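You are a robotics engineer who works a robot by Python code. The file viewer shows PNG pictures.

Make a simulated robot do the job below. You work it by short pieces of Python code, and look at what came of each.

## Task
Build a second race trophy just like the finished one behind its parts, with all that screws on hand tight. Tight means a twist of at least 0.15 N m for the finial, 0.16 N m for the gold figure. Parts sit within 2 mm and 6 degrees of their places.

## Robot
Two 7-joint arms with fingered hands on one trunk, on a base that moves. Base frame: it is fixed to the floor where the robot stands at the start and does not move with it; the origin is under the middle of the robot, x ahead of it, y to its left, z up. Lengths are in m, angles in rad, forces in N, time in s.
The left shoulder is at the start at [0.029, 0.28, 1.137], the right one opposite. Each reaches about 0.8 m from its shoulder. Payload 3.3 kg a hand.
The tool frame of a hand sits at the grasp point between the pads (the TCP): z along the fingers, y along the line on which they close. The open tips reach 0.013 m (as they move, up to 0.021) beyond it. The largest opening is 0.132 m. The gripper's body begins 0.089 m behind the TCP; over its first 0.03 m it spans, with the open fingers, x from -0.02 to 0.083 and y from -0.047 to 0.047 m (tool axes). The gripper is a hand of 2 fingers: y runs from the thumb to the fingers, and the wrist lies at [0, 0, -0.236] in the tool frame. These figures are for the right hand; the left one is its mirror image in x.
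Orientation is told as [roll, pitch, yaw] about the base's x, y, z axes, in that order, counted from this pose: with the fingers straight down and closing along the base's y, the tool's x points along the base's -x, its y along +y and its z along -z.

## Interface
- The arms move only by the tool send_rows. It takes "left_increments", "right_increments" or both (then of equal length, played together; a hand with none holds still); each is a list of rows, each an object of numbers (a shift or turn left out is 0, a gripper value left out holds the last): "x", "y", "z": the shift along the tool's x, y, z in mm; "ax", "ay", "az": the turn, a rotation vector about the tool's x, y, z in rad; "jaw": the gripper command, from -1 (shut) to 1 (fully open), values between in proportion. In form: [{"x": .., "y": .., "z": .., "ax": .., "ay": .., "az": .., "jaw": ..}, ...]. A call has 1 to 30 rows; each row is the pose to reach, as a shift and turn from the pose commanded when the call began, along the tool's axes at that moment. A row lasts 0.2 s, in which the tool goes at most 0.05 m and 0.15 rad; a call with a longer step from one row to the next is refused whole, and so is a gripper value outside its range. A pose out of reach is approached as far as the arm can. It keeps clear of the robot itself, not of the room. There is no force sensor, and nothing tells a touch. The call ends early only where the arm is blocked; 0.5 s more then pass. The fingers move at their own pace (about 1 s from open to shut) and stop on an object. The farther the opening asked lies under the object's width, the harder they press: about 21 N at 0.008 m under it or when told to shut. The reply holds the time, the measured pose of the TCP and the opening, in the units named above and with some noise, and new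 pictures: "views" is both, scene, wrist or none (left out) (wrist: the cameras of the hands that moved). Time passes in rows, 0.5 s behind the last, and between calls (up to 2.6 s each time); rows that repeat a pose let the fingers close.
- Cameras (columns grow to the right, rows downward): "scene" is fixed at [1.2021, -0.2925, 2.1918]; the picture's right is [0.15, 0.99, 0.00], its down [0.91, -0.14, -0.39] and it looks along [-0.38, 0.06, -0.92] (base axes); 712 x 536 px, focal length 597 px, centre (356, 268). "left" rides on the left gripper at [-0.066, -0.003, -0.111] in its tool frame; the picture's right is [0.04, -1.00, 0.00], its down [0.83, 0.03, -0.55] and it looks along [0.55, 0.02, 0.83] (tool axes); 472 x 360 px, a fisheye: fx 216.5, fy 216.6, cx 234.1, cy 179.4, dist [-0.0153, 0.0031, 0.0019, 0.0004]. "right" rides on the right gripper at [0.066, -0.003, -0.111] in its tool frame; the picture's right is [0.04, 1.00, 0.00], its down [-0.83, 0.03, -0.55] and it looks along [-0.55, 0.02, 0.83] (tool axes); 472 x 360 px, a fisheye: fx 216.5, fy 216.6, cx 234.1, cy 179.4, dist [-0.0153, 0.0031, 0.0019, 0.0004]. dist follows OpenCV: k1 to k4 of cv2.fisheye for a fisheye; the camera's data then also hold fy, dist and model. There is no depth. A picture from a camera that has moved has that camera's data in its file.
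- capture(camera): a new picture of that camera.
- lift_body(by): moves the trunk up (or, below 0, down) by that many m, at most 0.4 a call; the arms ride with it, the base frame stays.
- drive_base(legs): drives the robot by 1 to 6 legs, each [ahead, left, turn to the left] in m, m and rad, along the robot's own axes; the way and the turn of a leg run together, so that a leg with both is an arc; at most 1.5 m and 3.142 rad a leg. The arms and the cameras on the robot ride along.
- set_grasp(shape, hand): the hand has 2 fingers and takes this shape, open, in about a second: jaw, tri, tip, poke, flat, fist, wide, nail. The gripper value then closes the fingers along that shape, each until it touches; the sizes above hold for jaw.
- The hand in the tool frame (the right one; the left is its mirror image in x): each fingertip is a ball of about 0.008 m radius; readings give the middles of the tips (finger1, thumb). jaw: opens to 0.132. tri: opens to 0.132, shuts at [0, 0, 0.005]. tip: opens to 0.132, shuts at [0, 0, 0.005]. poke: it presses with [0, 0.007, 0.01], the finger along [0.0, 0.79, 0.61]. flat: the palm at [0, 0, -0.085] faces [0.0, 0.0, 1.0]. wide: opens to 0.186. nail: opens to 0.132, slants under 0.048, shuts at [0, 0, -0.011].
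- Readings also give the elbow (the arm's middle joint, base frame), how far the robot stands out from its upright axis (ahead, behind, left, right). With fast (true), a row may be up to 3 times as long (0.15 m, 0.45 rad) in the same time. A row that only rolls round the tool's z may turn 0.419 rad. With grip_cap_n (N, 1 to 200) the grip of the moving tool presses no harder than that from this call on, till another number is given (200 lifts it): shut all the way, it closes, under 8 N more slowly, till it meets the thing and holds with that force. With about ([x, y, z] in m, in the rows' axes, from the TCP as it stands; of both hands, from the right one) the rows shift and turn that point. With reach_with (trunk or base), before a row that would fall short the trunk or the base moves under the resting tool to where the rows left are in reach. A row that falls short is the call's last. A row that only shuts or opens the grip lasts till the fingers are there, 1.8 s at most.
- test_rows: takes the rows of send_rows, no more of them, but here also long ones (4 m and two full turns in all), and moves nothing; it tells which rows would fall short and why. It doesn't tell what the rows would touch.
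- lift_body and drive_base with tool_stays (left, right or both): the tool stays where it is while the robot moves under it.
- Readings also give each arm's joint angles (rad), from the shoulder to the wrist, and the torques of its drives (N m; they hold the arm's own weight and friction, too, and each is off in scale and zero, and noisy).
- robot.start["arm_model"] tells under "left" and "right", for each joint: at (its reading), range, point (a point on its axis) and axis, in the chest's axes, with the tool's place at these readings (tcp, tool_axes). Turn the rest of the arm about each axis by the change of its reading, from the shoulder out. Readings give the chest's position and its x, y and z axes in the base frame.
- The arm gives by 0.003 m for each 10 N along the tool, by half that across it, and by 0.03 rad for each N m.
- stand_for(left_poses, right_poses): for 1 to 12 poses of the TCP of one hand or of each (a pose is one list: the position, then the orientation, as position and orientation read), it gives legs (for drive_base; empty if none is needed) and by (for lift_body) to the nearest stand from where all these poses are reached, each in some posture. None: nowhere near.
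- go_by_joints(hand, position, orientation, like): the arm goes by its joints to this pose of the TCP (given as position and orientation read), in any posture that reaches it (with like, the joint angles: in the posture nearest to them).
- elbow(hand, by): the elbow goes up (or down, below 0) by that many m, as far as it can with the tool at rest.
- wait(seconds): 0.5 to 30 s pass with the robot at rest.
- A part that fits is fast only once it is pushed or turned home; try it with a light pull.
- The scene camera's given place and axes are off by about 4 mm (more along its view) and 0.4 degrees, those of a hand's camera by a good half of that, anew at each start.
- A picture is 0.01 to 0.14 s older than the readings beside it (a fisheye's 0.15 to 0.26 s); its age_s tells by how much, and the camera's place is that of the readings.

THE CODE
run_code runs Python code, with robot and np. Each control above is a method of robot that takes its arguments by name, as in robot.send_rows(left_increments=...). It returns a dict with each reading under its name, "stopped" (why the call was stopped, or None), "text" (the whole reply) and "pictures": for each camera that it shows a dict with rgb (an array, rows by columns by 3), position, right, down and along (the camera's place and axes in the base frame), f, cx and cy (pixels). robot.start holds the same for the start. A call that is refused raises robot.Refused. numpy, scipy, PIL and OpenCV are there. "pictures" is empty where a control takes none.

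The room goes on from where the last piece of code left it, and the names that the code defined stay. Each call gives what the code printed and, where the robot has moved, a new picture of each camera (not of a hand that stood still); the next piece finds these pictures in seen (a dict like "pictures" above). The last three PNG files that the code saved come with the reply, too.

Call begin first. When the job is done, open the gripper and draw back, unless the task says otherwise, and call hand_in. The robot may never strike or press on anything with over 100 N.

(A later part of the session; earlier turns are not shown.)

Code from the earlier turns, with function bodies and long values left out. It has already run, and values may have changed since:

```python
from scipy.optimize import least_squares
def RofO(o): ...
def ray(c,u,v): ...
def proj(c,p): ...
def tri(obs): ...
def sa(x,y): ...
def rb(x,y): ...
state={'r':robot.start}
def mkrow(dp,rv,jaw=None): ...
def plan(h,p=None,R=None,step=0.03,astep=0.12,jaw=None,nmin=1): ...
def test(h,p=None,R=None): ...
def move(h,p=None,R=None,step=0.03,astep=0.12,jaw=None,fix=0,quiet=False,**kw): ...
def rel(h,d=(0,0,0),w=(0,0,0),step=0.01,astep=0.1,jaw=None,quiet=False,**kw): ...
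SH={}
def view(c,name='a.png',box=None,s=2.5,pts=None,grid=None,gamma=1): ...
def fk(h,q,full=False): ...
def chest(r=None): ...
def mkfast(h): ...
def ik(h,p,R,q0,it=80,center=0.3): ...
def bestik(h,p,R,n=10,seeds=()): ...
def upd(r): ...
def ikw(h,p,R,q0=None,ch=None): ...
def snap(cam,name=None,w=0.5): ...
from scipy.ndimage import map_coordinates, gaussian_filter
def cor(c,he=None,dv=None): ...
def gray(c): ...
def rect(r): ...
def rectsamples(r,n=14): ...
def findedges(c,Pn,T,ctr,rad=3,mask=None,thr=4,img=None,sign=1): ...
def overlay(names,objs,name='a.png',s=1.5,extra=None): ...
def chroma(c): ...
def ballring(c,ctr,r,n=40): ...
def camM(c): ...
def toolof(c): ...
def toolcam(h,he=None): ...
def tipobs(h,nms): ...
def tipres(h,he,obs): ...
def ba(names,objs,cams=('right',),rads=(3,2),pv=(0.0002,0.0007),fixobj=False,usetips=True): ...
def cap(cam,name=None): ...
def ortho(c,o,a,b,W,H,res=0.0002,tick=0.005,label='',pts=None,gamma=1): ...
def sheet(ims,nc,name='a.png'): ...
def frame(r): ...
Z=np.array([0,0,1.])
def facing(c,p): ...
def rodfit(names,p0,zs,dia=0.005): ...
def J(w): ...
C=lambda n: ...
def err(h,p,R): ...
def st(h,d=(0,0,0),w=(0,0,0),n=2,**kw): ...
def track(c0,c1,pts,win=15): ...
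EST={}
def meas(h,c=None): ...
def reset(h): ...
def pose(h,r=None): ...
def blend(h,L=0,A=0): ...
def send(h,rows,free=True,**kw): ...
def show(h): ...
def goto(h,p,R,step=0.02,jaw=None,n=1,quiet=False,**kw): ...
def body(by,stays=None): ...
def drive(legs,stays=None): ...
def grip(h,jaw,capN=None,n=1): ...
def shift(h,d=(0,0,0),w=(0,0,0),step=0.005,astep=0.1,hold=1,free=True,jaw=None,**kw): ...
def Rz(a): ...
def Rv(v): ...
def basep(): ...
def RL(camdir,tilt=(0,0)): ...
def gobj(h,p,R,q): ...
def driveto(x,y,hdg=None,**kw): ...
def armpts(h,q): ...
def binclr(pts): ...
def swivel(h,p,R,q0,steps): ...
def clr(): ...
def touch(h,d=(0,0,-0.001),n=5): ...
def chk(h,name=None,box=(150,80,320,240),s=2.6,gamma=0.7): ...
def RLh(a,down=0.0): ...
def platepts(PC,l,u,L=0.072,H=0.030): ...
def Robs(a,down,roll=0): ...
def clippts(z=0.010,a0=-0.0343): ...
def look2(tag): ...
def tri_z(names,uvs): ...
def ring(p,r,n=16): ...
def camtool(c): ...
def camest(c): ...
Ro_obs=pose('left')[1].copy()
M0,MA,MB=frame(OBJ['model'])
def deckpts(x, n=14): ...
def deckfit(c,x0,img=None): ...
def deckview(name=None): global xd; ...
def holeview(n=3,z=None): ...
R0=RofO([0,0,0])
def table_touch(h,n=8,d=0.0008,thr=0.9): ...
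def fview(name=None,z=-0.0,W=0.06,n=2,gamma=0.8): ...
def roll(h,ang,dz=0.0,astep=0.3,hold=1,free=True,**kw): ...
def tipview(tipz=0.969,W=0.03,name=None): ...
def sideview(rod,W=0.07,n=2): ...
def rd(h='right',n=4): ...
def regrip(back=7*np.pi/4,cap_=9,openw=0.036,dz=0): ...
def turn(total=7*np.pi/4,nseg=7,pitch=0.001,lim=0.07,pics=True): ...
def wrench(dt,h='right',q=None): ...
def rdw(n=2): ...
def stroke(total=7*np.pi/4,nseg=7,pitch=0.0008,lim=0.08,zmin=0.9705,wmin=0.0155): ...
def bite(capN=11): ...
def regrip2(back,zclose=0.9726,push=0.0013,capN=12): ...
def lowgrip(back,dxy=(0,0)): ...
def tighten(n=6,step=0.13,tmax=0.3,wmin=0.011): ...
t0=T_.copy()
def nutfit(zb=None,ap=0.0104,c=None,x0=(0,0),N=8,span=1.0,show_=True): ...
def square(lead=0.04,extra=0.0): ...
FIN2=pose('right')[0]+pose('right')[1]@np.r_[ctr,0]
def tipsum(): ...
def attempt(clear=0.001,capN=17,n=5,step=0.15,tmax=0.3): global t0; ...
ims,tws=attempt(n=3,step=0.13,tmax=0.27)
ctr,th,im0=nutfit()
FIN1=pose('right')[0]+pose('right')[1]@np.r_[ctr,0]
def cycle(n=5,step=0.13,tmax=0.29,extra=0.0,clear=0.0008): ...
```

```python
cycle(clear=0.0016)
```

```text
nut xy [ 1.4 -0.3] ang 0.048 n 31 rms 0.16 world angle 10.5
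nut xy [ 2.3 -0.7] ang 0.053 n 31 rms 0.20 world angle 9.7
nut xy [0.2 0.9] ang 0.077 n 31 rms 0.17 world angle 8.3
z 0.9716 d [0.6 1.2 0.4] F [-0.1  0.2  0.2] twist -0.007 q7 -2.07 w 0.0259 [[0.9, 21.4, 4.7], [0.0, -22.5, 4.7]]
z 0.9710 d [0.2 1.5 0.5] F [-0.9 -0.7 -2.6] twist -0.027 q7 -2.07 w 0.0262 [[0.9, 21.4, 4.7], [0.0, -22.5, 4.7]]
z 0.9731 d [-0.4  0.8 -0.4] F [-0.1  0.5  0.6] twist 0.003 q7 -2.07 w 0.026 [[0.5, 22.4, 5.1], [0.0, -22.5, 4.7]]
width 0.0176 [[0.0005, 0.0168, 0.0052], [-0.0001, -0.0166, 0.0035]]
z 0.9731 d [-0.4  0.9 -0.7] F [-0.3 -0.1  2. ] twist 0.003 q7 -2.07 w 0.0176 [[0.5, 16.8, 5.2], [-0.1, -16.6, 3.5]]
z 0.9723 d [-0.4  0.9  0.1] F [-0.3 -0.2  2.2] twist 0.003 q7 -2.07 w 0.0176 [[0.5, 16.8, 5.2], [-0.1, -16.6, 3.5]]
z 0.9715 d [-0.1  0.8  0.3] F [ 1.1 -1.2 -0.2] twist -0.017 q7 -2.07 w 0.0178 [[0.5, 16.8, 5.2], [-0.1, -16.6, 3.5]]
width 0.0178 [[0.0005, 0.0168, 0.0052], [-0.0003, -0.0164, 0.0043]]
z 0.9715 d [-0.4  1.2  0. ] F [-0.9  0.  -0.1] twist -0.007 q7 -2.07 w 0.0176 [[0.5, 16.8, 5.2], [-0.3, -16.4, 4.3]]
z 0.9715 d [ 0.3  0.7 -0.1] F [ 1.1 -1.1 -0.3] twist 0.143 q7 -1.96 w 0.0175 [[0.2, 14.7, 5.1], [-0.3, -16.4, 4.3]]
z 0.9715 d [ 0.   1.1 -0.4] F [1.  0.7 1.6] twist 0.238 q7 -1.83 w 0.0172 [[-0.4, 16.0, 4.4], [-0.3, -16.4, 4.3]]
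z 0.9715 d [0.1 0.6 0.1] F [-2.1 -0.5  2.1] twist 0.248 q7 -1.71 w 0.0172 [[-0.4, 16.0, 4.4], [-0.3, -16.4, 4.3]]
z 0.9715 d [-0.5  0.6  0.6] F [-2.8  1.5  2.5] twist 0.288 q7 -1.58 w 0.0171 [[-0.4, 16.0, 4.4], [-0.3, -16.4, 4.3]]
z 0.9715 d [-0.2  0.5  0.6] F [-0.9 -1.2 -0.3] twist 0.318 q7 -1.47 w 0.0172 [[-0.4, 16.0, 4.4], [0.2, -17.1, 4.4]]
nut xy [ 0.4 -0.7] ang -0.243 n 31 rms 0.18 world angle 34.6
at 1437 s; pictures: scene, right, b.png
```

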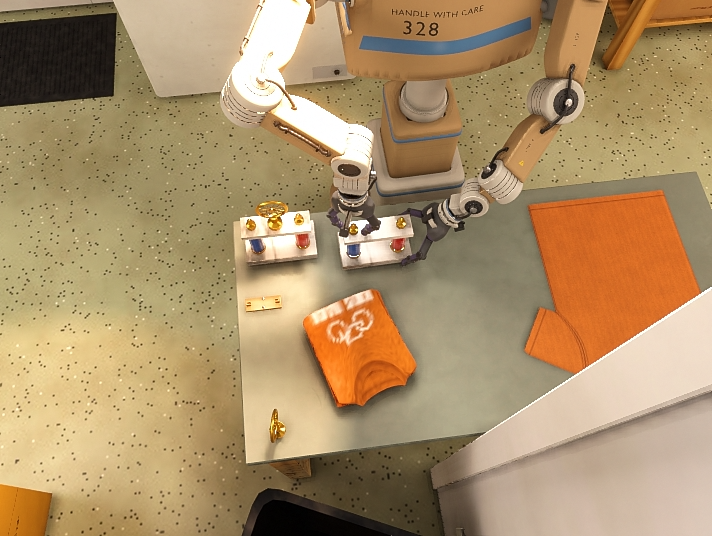

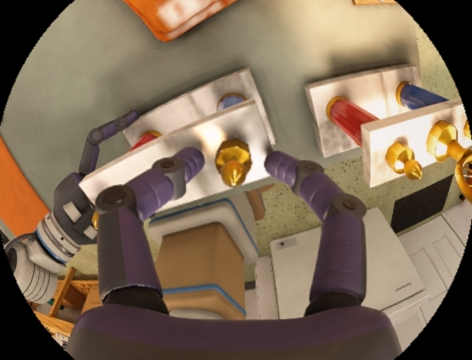

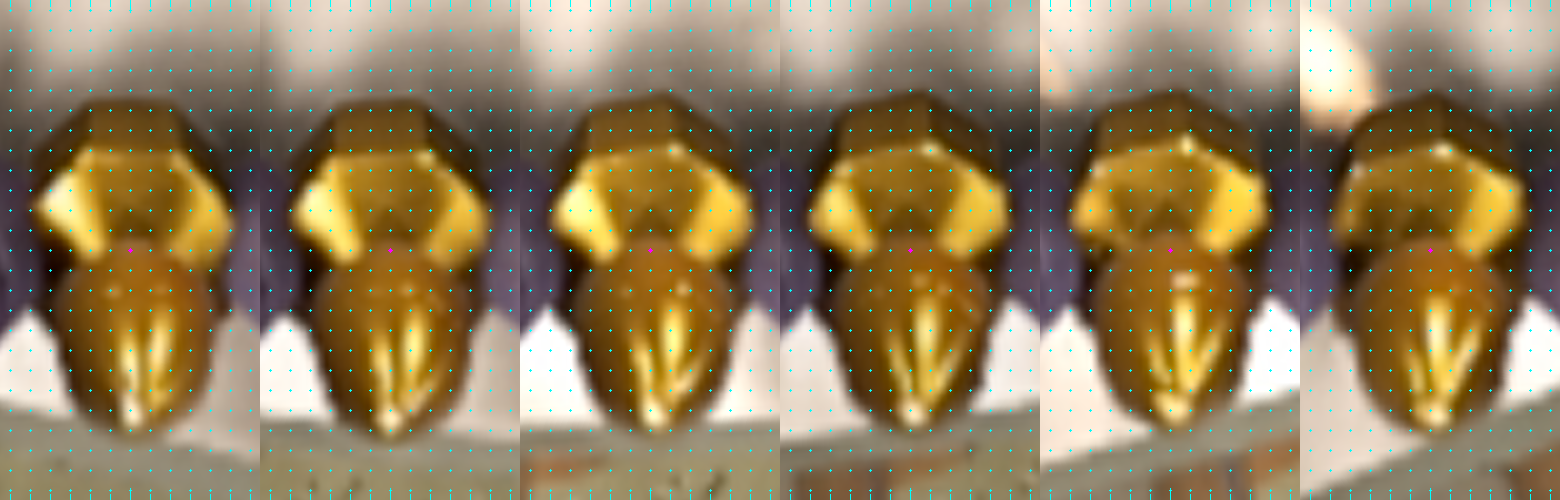

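```python
shift('right',(0,0,0.05),step=0.012)
goto('right',(FIN2[0],FIN2[1],1.02),RofO([0,0,np.pi+0.3]),step=0.02)
goto('right',(FIN2[0],FIN2[1],0.985),RofO([0,0,np.pi+0.3]),step=0.01)
upd(robot.wait(seconds=0.5)); ctr,th,im=nutfit()
shift('right',pose('right')[1]@np.r_[ctr-[0.0003,0],0])
cycle(n=3,step=0.12,tmax=0.23,clear=0.0016)
```

```text
right t 1440.7 est [ 0.5946 -0.0875  1.0198] [-0.    -0.    -2.843] meas-est [ 0.3  0.6 -0.2] [ 0.  1. -3.] w 0.0369 q [ 1.77  0.16 -2.04  1.7  -1.12  0.13 -1.91]
right t 1442.5 est [ 0.5945 -0.0878  0.9852] [-0.    -0.    -2.842] meas-est [0.2 0.3 0.5] [ 0.  1. -3.] w 0.0369 q [ 1.69  0.15 -2.08  1.65 -1.07  0.07 -1.94]
nut xy [-0.7  0.9] ang 0.351 n 31 rms 0.14 world angle 42.0
nut xy [-0.   0.1] ang 0.313 n 31 rms 0.13 world angle 44.2
nut xy [0.4 0.2] ang 0.034 n 31 rms 0.10 world angle 44.5
z 0.9716 d [-0.6 -0.8  1.1] F [-0.9 -0.5 -2.2] twist -0.007 q7 -1.70 w 0.0279 [[0.2, 21.6, 5.3], [0.6, -21.4, 4.5]]
z 0.9737 d [-1.1 -0.1  0. ] F [ 0.1 -0.1  0.3] twist 0.013 q7 -1.70 w 0.0278 [[0.2, 21.6, 5.3], [0.3, -22.8, 4.8]]
width 0.0178 [[0.0001, 0.0172, 0.0045], [0.0005, -0.0162, 0.004]]
z 0.9737 d [-1.2 -0.3 -0.4] F [0.1 0.3 2.1] twist 0.013 q7 -1.70 w 0.0178 [[0.1, 17.2, 4.5], [0.5, -16.2, 4.0]]
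z 0.9729 d [-0.8 -0.4 -0.1] F [ 0.8 -0.3  0.3] twist -0.017 q7 -1.70 w 0.0177 [[-0.1, 15.7, 5.4], [0.1, -16.9, 4.4]]
z 0.9721 d [-0.7 -0.5  0.6] F [ 1.3 -0.8 -0.6] twist -0.017 q7 -1.70 w 0.0173 [[-0.1, 15.7, 5.4], [0.1, -16.9, 4.4]]
width 0.0163 [[-0.0001, 0.0157, 0.0054], [0.0001, -0.0159, 0.0042]]
z 0.9721 d [-0.7 -0.4  0.4] F [ 1.4 -1.1 -0. ] twist -0.017 q7 -1.70 w 0.0165 [[-0.1, 15.7, 5.4], [0.1, -15.9, 4.2]]
z 0.9721 d [-0.5 -1.7 -0.2] F [0.4 0.  0.8] twist 0.008 q7 -1.59 w 0.0152 [[0.2, 13.1, 4.7], [0.4, -14.2, 3.4]]
z 0.9721 d [-0.6 -0.7 -0.3] F [1.5 1.8 1.9] twist 0.168 q7 -1.48 w 0.0152 [[0.1, 14.3, 3.9], [0.4, -14.2, 3.4]]
z 0.9721 d [-0.2 -1.1  0.6] F [-0.9  2.8  2.5] twist 0.293 q7 -1.37 w 0.0151 [[0.1, 14.3, 3.9], [0.4, -14.2, 3.4]]
nut xy [1.4 0.5] ang -0.293 n 31 rms 0.14 world angle 42.7
at 1465 s; pictures: scene, right, b.png
```

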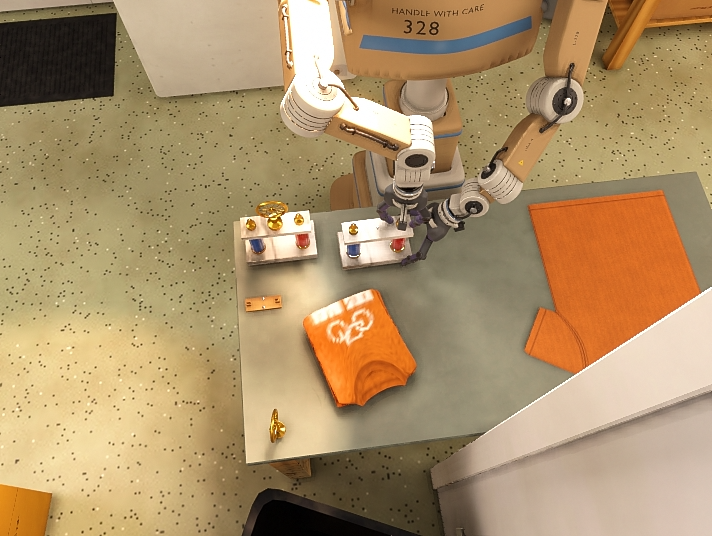

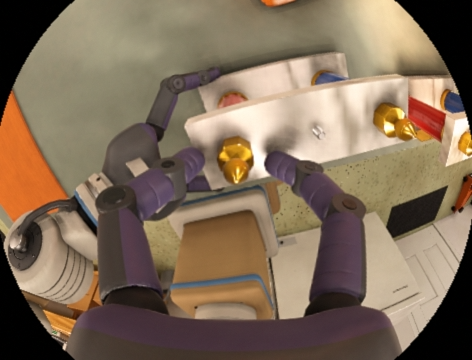

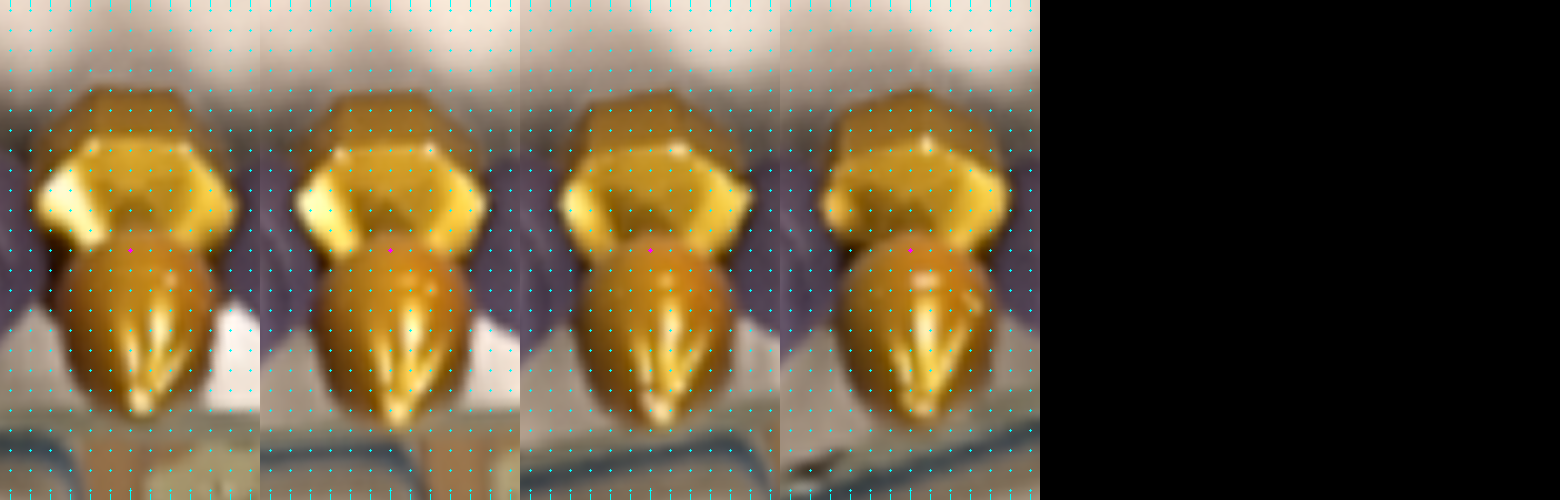

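```python
shift('right',(0,0,0.07),step=0.015)
grip('left',1,n=2)
shift('left',(0,0.045,0.025),step=0.012)
move('left',(0.58,0.06,0.95),Ro_obs,step=0.03)
move('left',(0.56,0.30,1.17),Ro_obs,step=0.04)
W0=np.array([0.5503,-0.3737,1.01])
best=[]
for n,c in SH.items():
    if 'cam' not in c: continue
    cc=cor(c); d=np.array(cc['position'])-W0
    uv=proj(cc,np.array([W0+Z*0.05,W0-Z*0.05]))
    ok=np.all(uv[:,0]>20) and np.all(uv[:,0]<450) and np.all(uv[:,1]>5) and np.all(uv[:,1]<300)
    if ok and abs(d[0])>0.5*np.linalg.norm(d): best.append((np.linalg.norm(d),n,np.round(d,2)))
best.sort(key=lambda a:a[0]); print(best[:8])
ims=[ortho(SH[n],W0,MB,Z,0.1,0.13,res=0.00025,label=n,tick=0.01) for _,n,_ in best[:3]]
sheet(ims,3,'a.png')
```

```text
width 0.131 [[0.0004, 0.0733, 0.0054], [-0.0001, -0.0745, 0.0034]]
left t 1471.6 est [0.5806 0.0599 0.9494] [-0.001  0.752  1.569] meas-est [ 0.7 -0.2 -0.7] [-1.  1.  1.] w 0.1311 q [ 0.87  0.46 -1.25  1.55 -0.91 -0.11 -0.83]
left t 1474.6 est [0.559  0.299  1.1712] [-0.001  0.752  1.569] meas-est [-0.3 -0.2  0.3] [-1.  1.  1.] w 0.1311 q [ 1.36  1.22 -1.09  1.96 -1.3   0.57 -0.68]
[(np.float64(0.1950996215383507), 'f0', array([ 0.14, -0.09,  0.1 ])), (np.float64(0.43763282949323096), 'f3', array([-0.29, -0.23,  0.23]))]
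at 1475 s; pictures: scene, right, left, a.png
```

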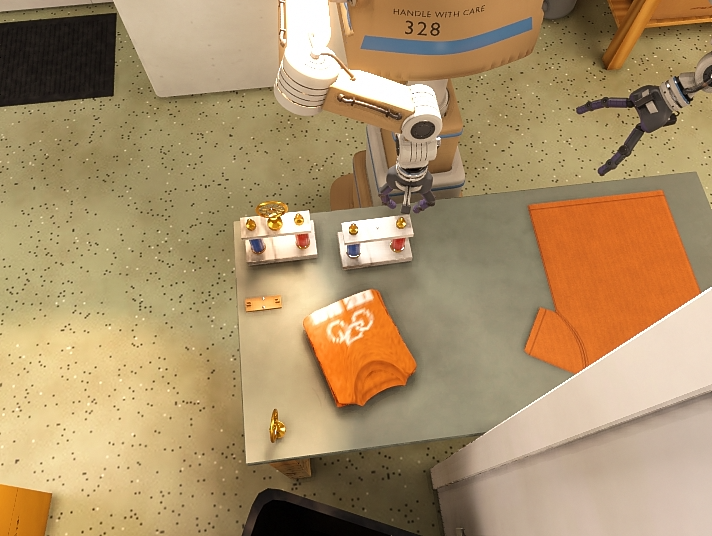

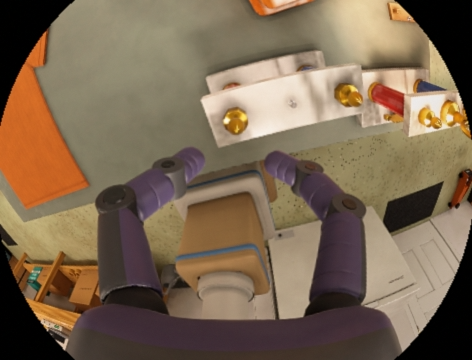

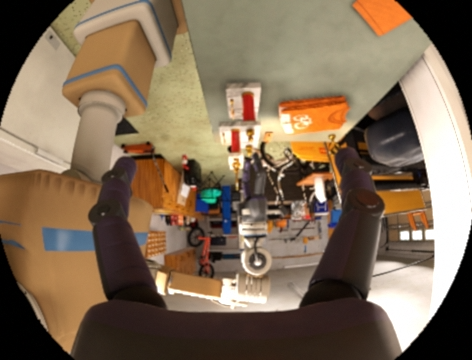

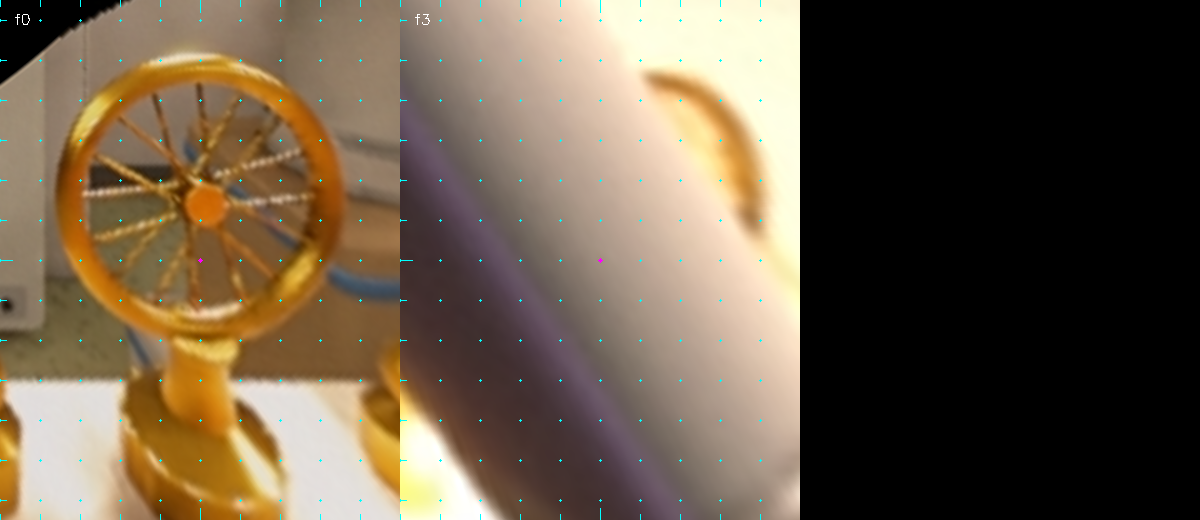

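```python
move('right',(0.60,-0.14,1.12),R0,step=0.03,astep=0.14,jaw=J(0.05))
c=cap('scene','sc1')
im=ortho(c,(0.55,-0.5,0),(0,1,0),(-1,0,0),2.2,2.0,res=0.0022,tick=0.1)
sheet([im],1,'a.png')
print(state['r']['text'])
```

```text
right t 1479.9 est [ 0.5989 -0.1403  1.1211] [-0.004  0.     0.   ] meas-est [-0.1 -0.   0.1] [-2.  0.  0.] w 0.0502 q [ 2.    0.37 -1.94  1.85 -1.27  0.32  1.46]
time_s: 1479.9
left_position: [0.5597, 0.2982, 1.1709]
left_orientation: [0.0, 0.754, 1.57]
left_gripper_width: 0.1311
left_shape: jaw
left_fingertips: [[0.0004, 0.0733, 0.0054], [-0.0001, -0.0745, 0.0034]]
left_joint angles: [1.347, 1.222, -1.093, 1.958, -1.288, 0.567, -0.691]
left_joint torques: [8.4, 1.76, 5.62, -0.34, 0.78, 0.35, 0.02]
left_elbow: [0.3643, 0.5865, 1.3508]
right_position: [0.5988, -0.1394, 1.1218]
right_orientation: [-0.006, -0.001, 0.001]
right_gripper_width: 0.0502
right_shape: jaw
right_fingertips: [[0.0002, 0.0331, 0.0047], [0.0002, -0.0335, 0.0038]]
right_joint angles: [2.004, 0.372, -1.937, 1.85, -1.269, 0.325, 1.461]
right_joint torques: [12.1, 0.86, 4.9, -1.26, -0.07, 0.01, -0.13]
right_elbow: [0.5055, -0.3218, 1.4724]
right joints allow a turn about the tool's z of: [1.571, -4.538]
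trunk travel left (down, up): [-0.647, 0.114]
robot x, y, heading: [0.2246, 0.0358, 0.004]
stands out: [0.422, 0.301, 0.617, 0.423]
chest position: [0.2287, 0.0409, 1.3646]
chest axes: [[1.0, 0.0061, -0.0055], [-0.0061, 1.0, -0.0011], [0.0055, 0.0011, 1.0]]
at 1480 s; pictures: scene, right, a.png
```

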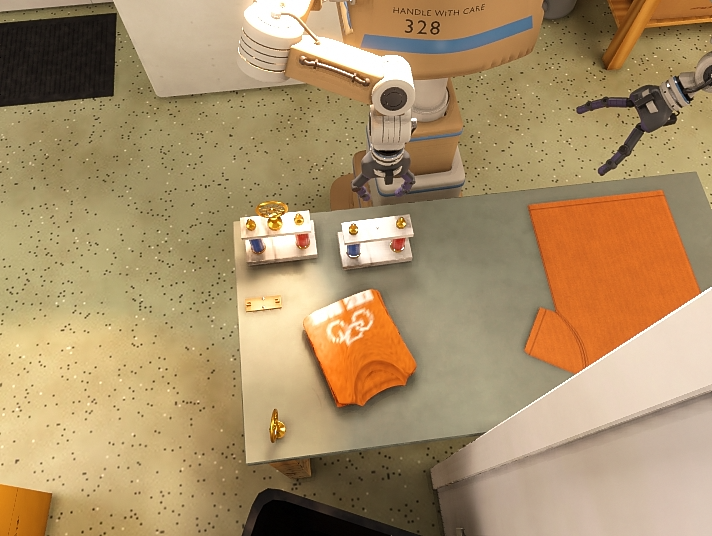

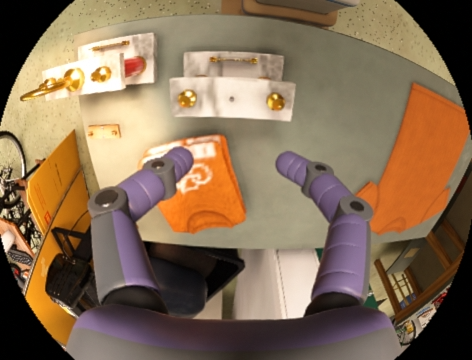

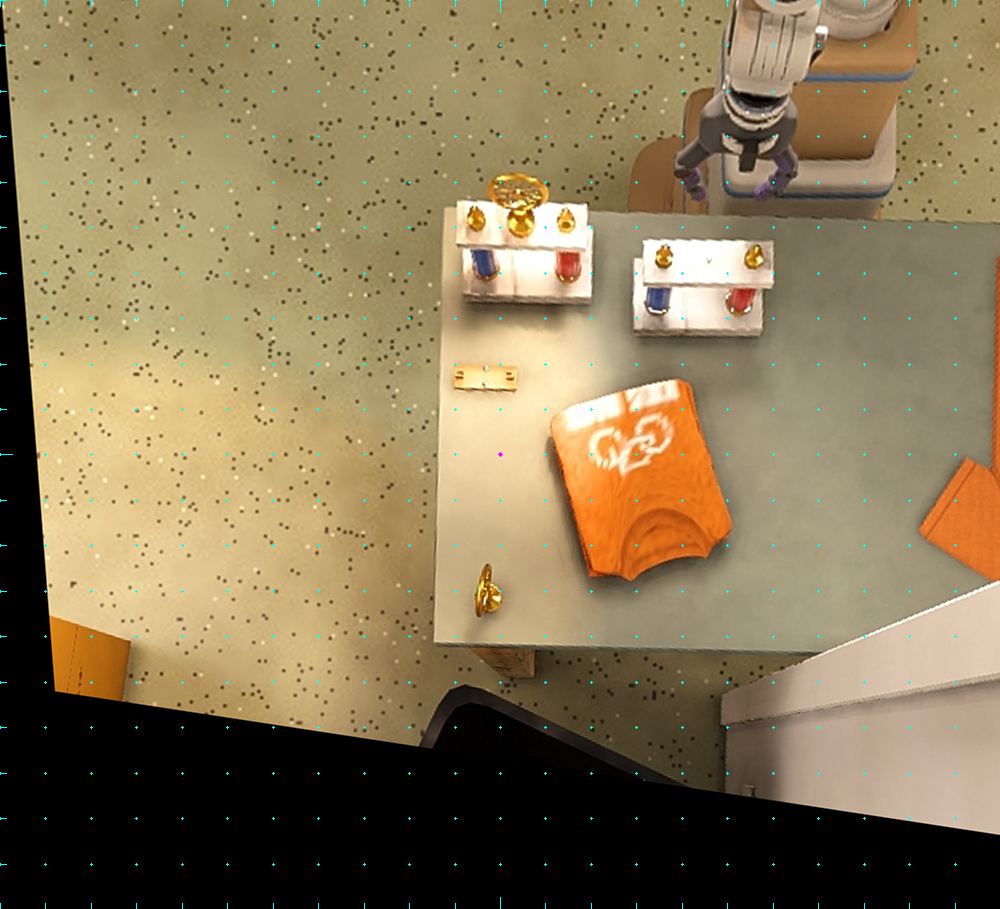

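```python
move('right',(0.60,-0.18,1.16),R0,step=0.03)
move('left',(0.54,0.26,1.17),Ro_obs,step=0.03)
driveto(0.09,0.03,0)
driveto(0.09,-0.96,0)
print(state['r']['stands out'])
```

```text
right t 1480.8 est [ 0.6001 -0.1798  1.1597] [ 0.002 -0.001 -0.   ] meas-est [ 0.1  0.2 -0.2] [ 3. -1. -0.] w 0.0499 q [ 2.16  0.48 -2.02  1.89 -1.25  0.44  1.37]
left t 1481.7 est [0.5396 0.2606 1.1695] [-0.001  0.752  1.569] meas-est [-0.4  0.7 -0.6] [-0.  1.  1.] w 0.1311 q [ 1.3   1.21 -1.06  2.13 -1.2   0.49 -0.5 ]
base [0.0899, 0.0322, 0.007] chest [0.091, 0.0353, 1.3659]
base [0.087, -0.9433, 0.0] chest [0.0934, -0.9416, 1.3645]
[0.418, 0.301, 0.615, 0.457]
at 1490 s; pictures: scene, right, left
```

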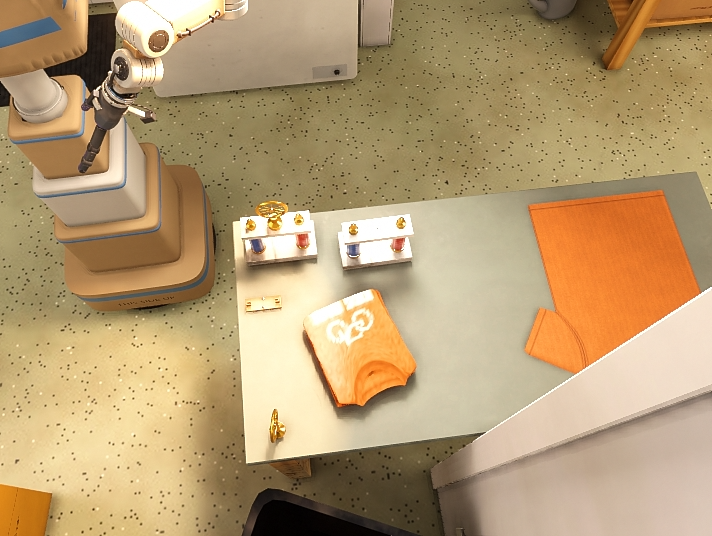

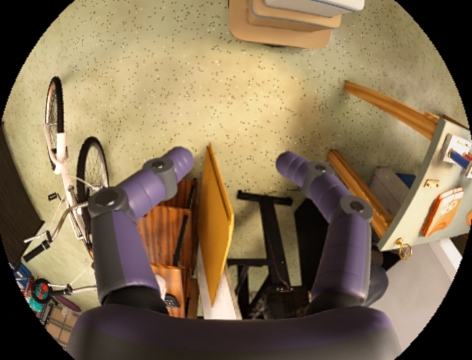

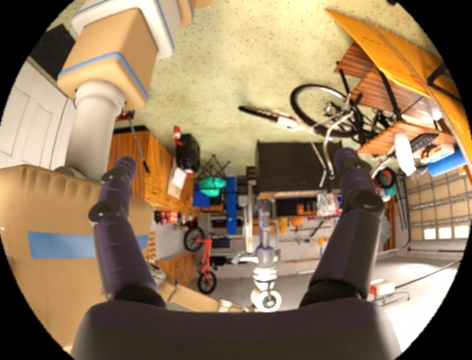

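```python
driveto(0.40,-0.95,np.pi/2)
driveto(0.64,-0.86,np.pi/2)
show('right'); show('left'); print(state['r']['stands out'])
cp,cR=chest()
Rg=RofO([0,0,np.pi-0.1])
for dy,dz in [(0.06,0),(0.06,-0.06),(0.04,-0.06)]:
    ch=(cp+[0,dy,dz],cR); q0=None
    for P_ in [(0.99,-0.425,1.0),(0.99,-0.425,0.894),(0.77,-0.45,0.894)]:
        q,e,m,el=ikw('right',P_,Rg,q0=q0,ch=ch); q0=q; print(dy,dz,P_,np.round(q,2),round(e,4),round(m,2),np.round(el,3))
```

```text
base [0.3994, -0.9487, 1.584] chest [0.3983, -0.946, 1.3654]
base [0.6423, -0.8651, 1.57] chest [0.6429, -0.8558, 1.364]
right t 1499.7 est [ 0.8646 -0.486   1.1588] [0.002 0.    1.562] meas-est [0. 0. 0.] [0. 0. 0.] w 0.0499 q [ 2.16  0.48 -2.02  1.89 -1.25  0.44  1.38]
left t 1499.7 est [ 0.4226 -0.5422  1.1689] [0.    0.753 3.133] meas-est [0. 0. 0.] [0. 0. 0.] w 0.1311 q [ 1.3   1.21 -1.06  2.13 -1.2   0.49 -0.5 ]
[0.418, 0.304, 0.615, 0.457]
0.06 0 (0.99, -0.425, 1.0) [ 1.67  0.82 -1.99  1.74 -1.22  0.01 -0.57] 0.0 0.25 [ 1.117 -0.564  1.376]
0.06 0 (0.99, -0.425, 0.894) [ 1.26  0.76 -1.78  1.46 -1.12 -0.18 -0.79] 0.0 0.35 [ 1.102 -0.564  1.29 ]
0.06 0 (0.77, -0.45, 0.894) [ 1.32  0.17 -1.92  1.44 -1.15 -0.2  -0.2 ] 0.0 0.31 [ 0.944 -0.501  1.284]
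0.06 -0.06 (0.99, -0.425, 1.0) [ 1.9   0.82 -2.08  1.82 -1.26  0.15 -0.51] 0.0 0.21 [ 1.117 -0.572  1.362]
0.06 -0.06 (0.99, -0.425, 0.894) [ 1.49  0.81 -1.9   1.64 -1.18 -0.08 -0.65] 0.0 0.29 [ 1.113 -0.562  1.279]
0.06 -0.06 (0.77, -0.45, 0.894) [ 1.53  0.18 -1.98  1.64 -1.16 -0.07 -0.02] 0.0 0.31 [ 0.948 -0.49   1.283]
0.04 -0.06 (0.99, -0.425, 1.0) [ 1.88  0.77 -2.08  1.71 -1.25  0.18 -0.57] 0.0 0.21 [ 1.106 -0.582  1.362]
0.04 -0.06 (0.99, -0.425, 0.894) [ 1.49  0.76 -1.9   1.52 -1.17 -0.04 -0.7 ] 0.0 0.29 [ 1.101 -0.572  1.278]
0.04 -0.06 (0.77, -0.45, 0.894) [ 1.52  0.17 -1.97  1.53 -1.16 -0.03 -0.1 ] 0.0 0.31 [ 0.943 -0.51   1.281]
at 1500 s; pictures: scene, right, left
```

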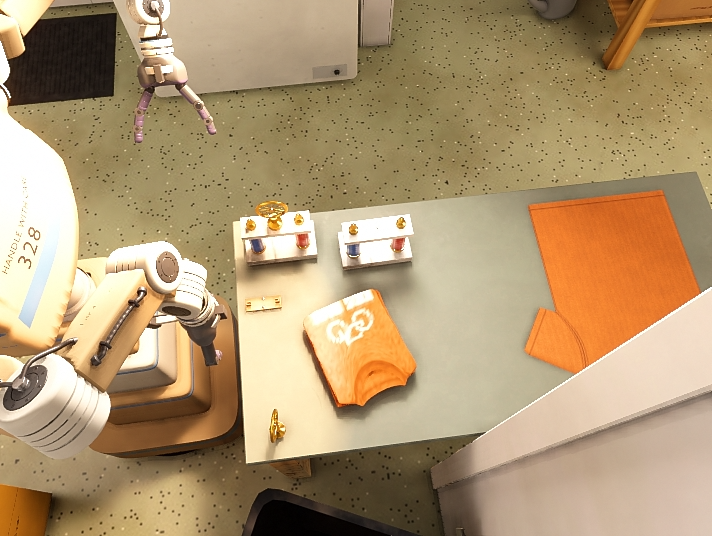

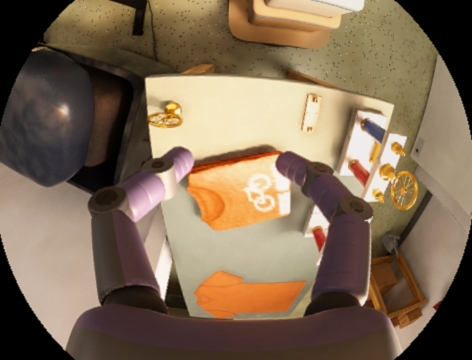

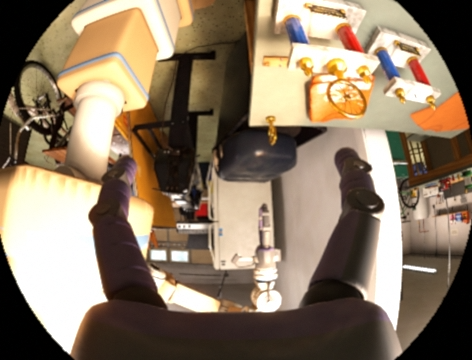

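```python
driveto(0.642,-0.825,np.pi/2)
Rh=RofO([0,0,np.pi/2])
goto('right',(0.985,-0.43,1.02),Rh,step=0.03,jaw=J(0.07)); snap('right','h0')
goto('right',(0.99,-0.485,0.93),Rh,step=0.02); snap('right','h1')
sheet([view(SH[n],None,(156,60,316,300),3.2,grid=10) for n in ('h0','h1')],2,'a.png')
```

```text
base [0.6406, -0.8212, 1.562] chest [0.6421, -0.8146, 1.3655]
right t 1504.8 est [ 0.9846 -0.4298  1.0196] [ 0.    -0.001  1.571] meas-est [-0.5  0.3 -0.5] [2. 1. 0.] w 0.0685 q [ 1.85  0.74 -2.21  1.74 -1.09  0.13  0.96]
right t 1507.4 est [ 0.9896 -0.4852  0.9302] [-0.     0.     1.571] meas-est [-0.9 -0.4  0.5] [-1. -1.  1.] w 0.0685 q [ 1.55  0.84 -2.13  1.82 -1.   -0.15  0.94]
at 1508 s; pictures: scene, right, left, a.png
```

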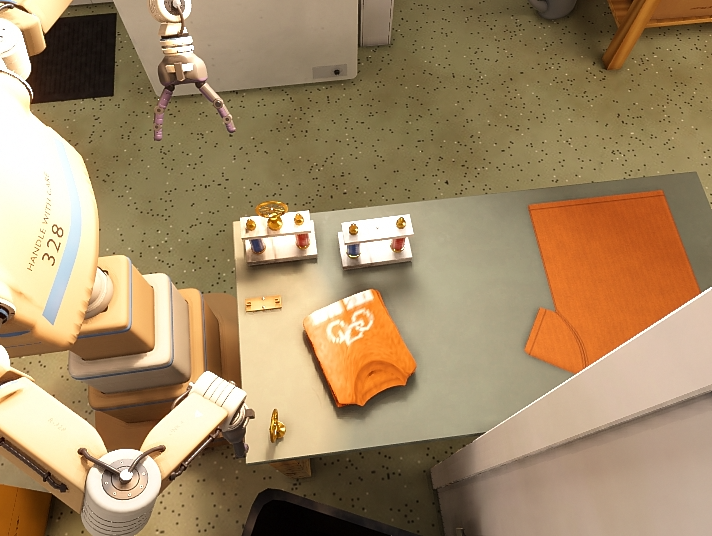

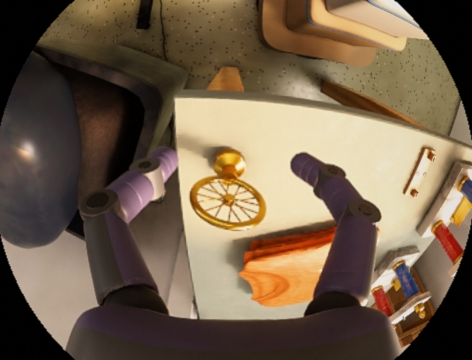

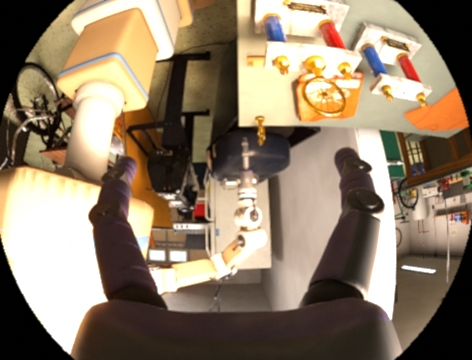

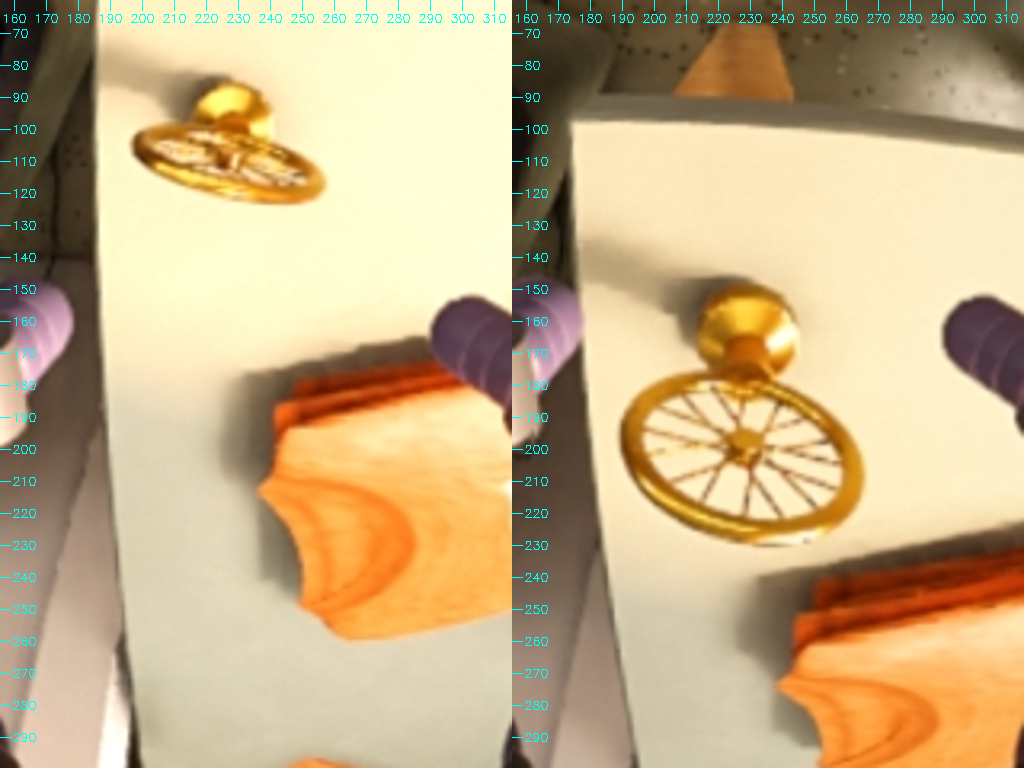

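```python
def wheelpts(x,n=48):
    t=np.linspace(0,2*np.pi,n,endpoint=False); a=np.array([np.cos(x[3]),np.sin(x[3]),0])
    return x[:3]+x[4]*(np.cos(t)[:,None]*a+np.sin(t)[:,None]*Z), t
def satimg(c):
    a=np.asarray(c['rgb'],float); return gaussian_filter((a[...,0]-a[...,2])/(a[...,0]+a[...,2]+10),0.5)
def wheelfit(cs,x0,rt=0.0035,rads=(5,2.5,2),fixR=None):
    x=np.array(x0,float); S=[satimg(c) for c in cs]; cc=[cor(c) for c in cs]
    def model(x,k):
        P_,t=wheelpts(x); uv=proj(cc[k],P_); tn=np.roll(uv,-1,0)-np.roll(uv,1,0); tn/=np.linalg.norm(tn,axis=1)[:,None]; n=np.c_[-tn[:,1],tn[:,0]]
        n*=np.sign(((uv-uv.mean(0))*n).sum(1))[:,None]; rp=rt*216.5/np.linalg.norm(P_-cc[k]['position'],axis=1)
        return uv+n*rp[:,None],n,t
    for rad in rads:
        obs=[]
        for k in range(len(cs)):
            uv,n,t=model(x,k); s=np.arange(-rad,rad+.01,.1); o=[]
            for i in range(len(uv)):
                if abs(t[i]-1.5*np.pi)<0.7: continue
                pr=map_coordinates(S[k],[uv[i,1]+s*n[i,1],uv[i,0]+s*n[i,0]],order=3,prefilter=False); d=-np.gradient(pr,s); j=d.argmax()
                if d[j]>0.08 and 0<j<len(s)-1: o.append((i,*(uv[i]+s[j]*n[i]),*n[i]))
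            obs.append(np.array(o).reshape(-1,5))
        def f(x):
            out=[((model(x,k)[0][e[:,0].astype(int)]-e[:,1:3])*e[:,3:5]).sum(1) for k,e in enumerate(obs)]
            if fixR: out.append([(x[4]-fixR)*1e4])
            return np.concatenate(out)
        r=least_squares(f,x,loss='cauchy',f_scale=0.5,x_scale=[1e-3]*3+[.02,1e-3]); x=r.x
    print('wheel',np.round(x,4),[len(e) for e in obs],np.round(np.median(np.abs(r.fun)),2)); return x
h_,_=tri([(C('h0'),227,110.5),(C('h1'),227.8,200)]); print(h_)
xw=wheelfit([SH['h0'],SH['h1']],[*h_,-0.12,0.0315])
a_=np.array([np.cos(xw[3]),np.sin(xw[3]),0])
sheet([ortho(SH['h1'],xw[:3]-Z*0.015,a_,Z,0.09,0.12,res=0.0002,pts=list(wheelpts(xw)[0])),ortho(SH['h1'],xw[:3]*[1,1,0]+[0,0,0.8215],a_,np.cross(Z,a_),0.09,0.12,res=0.0002)],2,'a.png')
```

```text
[ 0.9915 -0.4257  0.8887]
wheel [ 0.9913 -0.4271  0.89   -0.1961  0.0307] [37, 33] 0.19
at 1508 s; pictures: a.png
```

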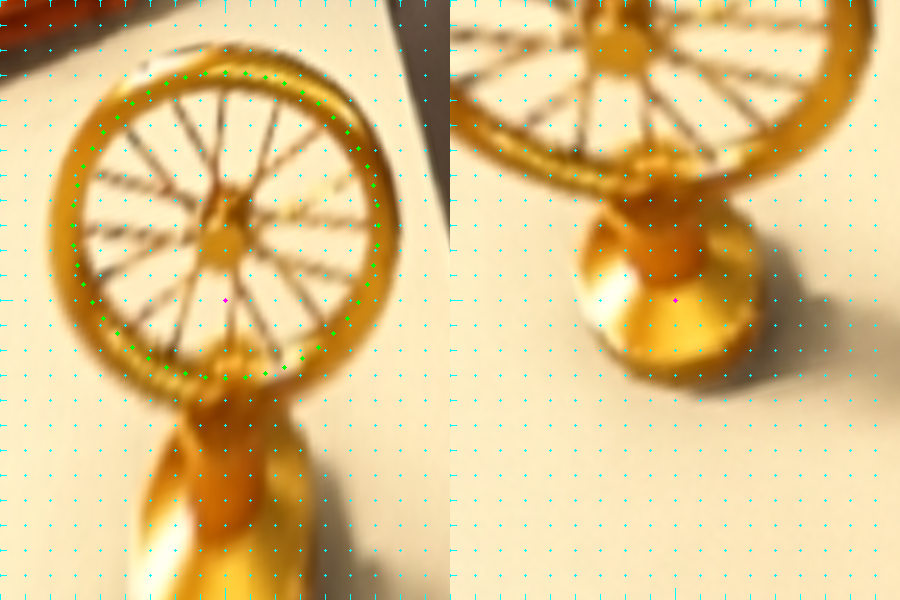

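```python
Rg=RofO([0,0,np.pi+xw[3]])
move('right',(0.99,-0.47,0.97),Rh,step=0.02)
goto('right',xw[:3]+[0,0,0.075],Rg,step=0.02,jaw=J(0.04)); c=snap('right','h2')
xw=wheelfit([SH['h0'],SH['h1']],xw)
goto('right',xw[:3]+[0,0,0.045],Rg,step=0.01); c=snap('right','h3')
sheet([view(SH[n],None,(186,70,286,230),5,grid=10,pts=[proj(cor(camest(SH[n]) if n=='h3' else SH[n]),q) for q in wheelpts(xw,16)[0]]) for n in ('h2','h3')],2,'a.png')
```

```text
right t 1508.9 est [ 0.9902 -0.4702  0.9701] [-0.     0.     1.571] meas-est [ 0.5 -0.6  0.1] [-0. -0. -0.] w 0.0685 q [ 1.65  0.85 -2.09  1.84 -1.11 -0.07  0.96]
right t 1512.6 est [ 0.9916 -0.427   0.9657] [ 0.001 -0.     2.947] meas-est [0.4 0.2 0.7] [-2.  1.  3.] w 0.0412 q [ 1.67  0.72 -2.17  1.6  -1.03  0.05 -0.51]
wheel [ 0.9912 -0.4271  0.89   -0.1955  0.0307] [37, 33] 0.19
right t 1514.9 est [ 0.9912 -0.4273  0.935 ] [-0.    -0.     2.946] meas-est [-0.1 -0.5  0. ] [1. 0. 3.] w 0.0412 q [ 1.58  0.7  -2.18  1.55 -0.96  0.02 -0.53]
at 1515 s; pictures: scene, right, a.png
```

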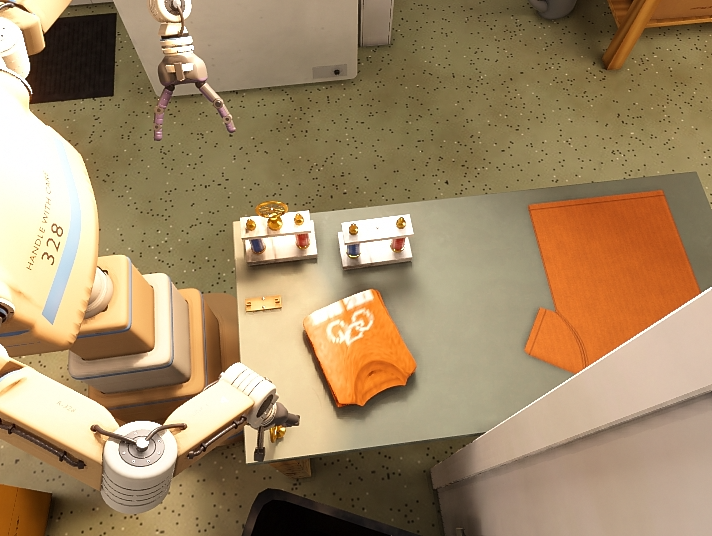

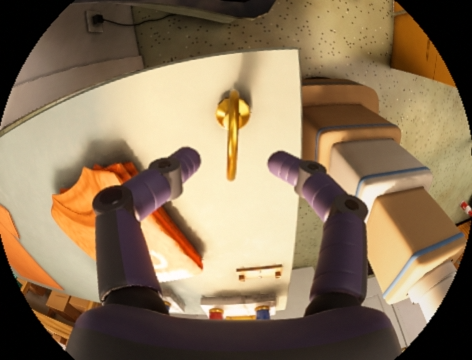

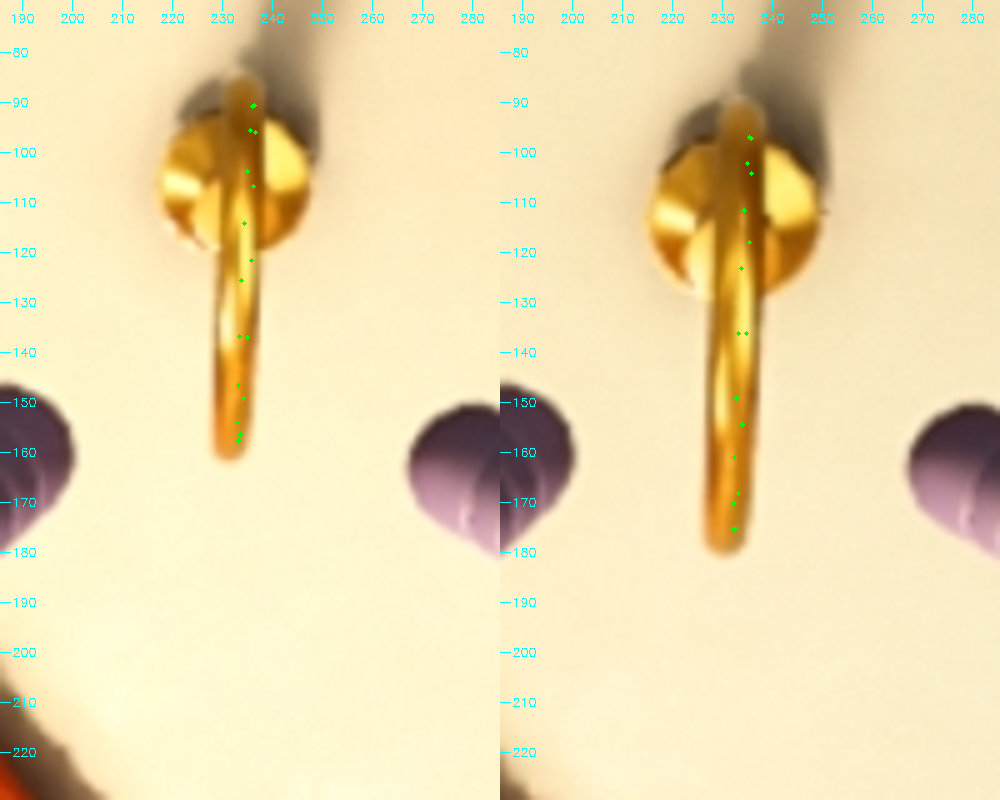

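```python
p,R=pose('right'); HUB=xw[:3]+R@np.array([0.0004,-0.0013,0])
goto('right',HUB+[0,0,0.005],Rg,step=0.01,jaw=J(0.03))
def wview(name=None,box=(186,85,286,245),s=4.5): return view(snap('right',name),None,box,s,grid=10,gamma=0.9)
a=wview('h4')
send('right',[{'jaw':J(0.016)}]*2,free=False); b=wview('h5')
sheet([a,b],2,'a.png'); print(state['r']['right_fingertips'],state['r']['right_joint torques'])
```

```text
right t 1517.3 est [ 0.9921 -0.4258  0.8951] [-0.     0.     2.945] meas-est [0.6 0.3 0.4] [ 0. -1. -4.] w 0.03 q [ 1.47  0.65 -2.19  1.42 -0.88  0.01 -0.57]
[[0.0009, 0.0162, 0.0051], [0.0004, -0.0164, 0.0046]] [12.17, 0.87, 4.29, -0.08, 0.0, 0.0, -0.11]
at 1520 s; pictures: scene, right, a.png
```

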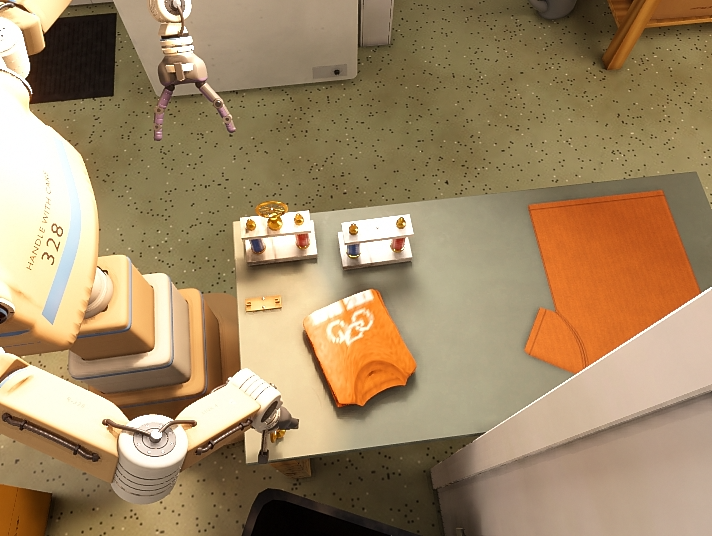

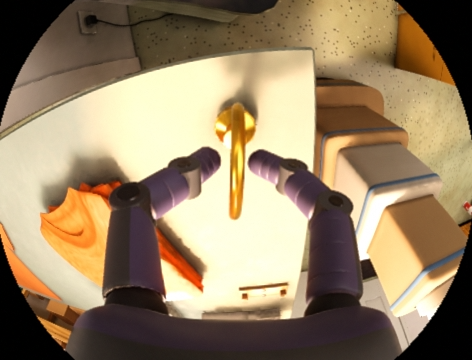

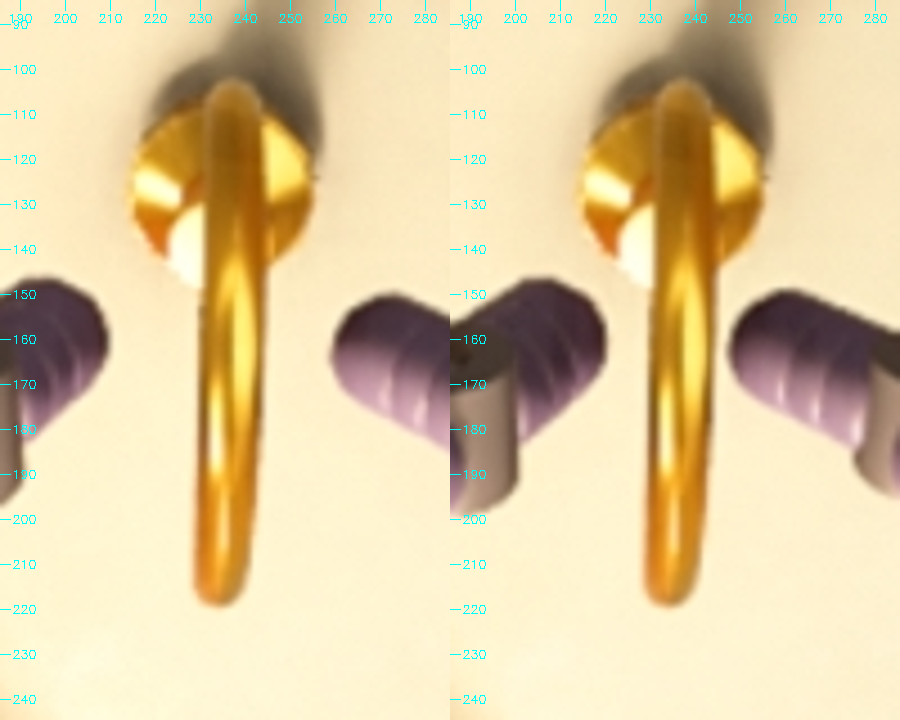

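```python
def edgeon(c,v0,v1,u0=236,u1=234,Ro_=0.0345):
    ct=cor(camtool(c)); o,d0=ray(ct,u0,v0); _,d1=ray(ct,u1,v1); ang=np.arccos(d0@d1); m=(d0+d1)/np.linalg.norm(d0+d1)
    return o+m*Ro_/np.sin(ang/2)
for Ro_ in (0.0342,0.035,0.0355):
    print(Ro_,np.round(edgeon(SH['h5'],102.2,219.3,237,234,Ro_)*1e3,1),np.round(edgeon(SH['h3'],89.5,180.3,233.5,230.5,Ro_)*1e3,1),np.round(edgeon(SH['h2'],84.8,161.8,234.3,231.3,Ro_)*1e3,1))
ct=cor(camtool(SH['h5'])); print(ct['position'],proj(ct,np.array([[0,0.016,0.005],[0,-0.016,0.005],[0,0,0.005]])))
sheet([ortho(camtool(SH['h5']),(0,0,0.0735),(0,1,0),(1,0,0),0.06,0.06,res=0.00012,tick=0.002)],1,'a.png')
```

```text
0.0342 [1.9 0.6 2.5] [ 2.1 -1.7 42.4] [ 1.  -1.1 72.7]
0.035 [0.5 0.7 5.1] [ 0.7 -1.7 46. ] [-0.5 -1.1 77. ]
0.0355 [-0.4  0.8  6.7] [-0.2 -1.7 48.2] [-1.4 -1.  79.6]
[ 0.0636 -0.0034 -0.1094] [[260.5459 162.5099]
 [207.9254 160.5152]
 [234.3218 161.4231]]
at 1520 s; pictures: a.png
```

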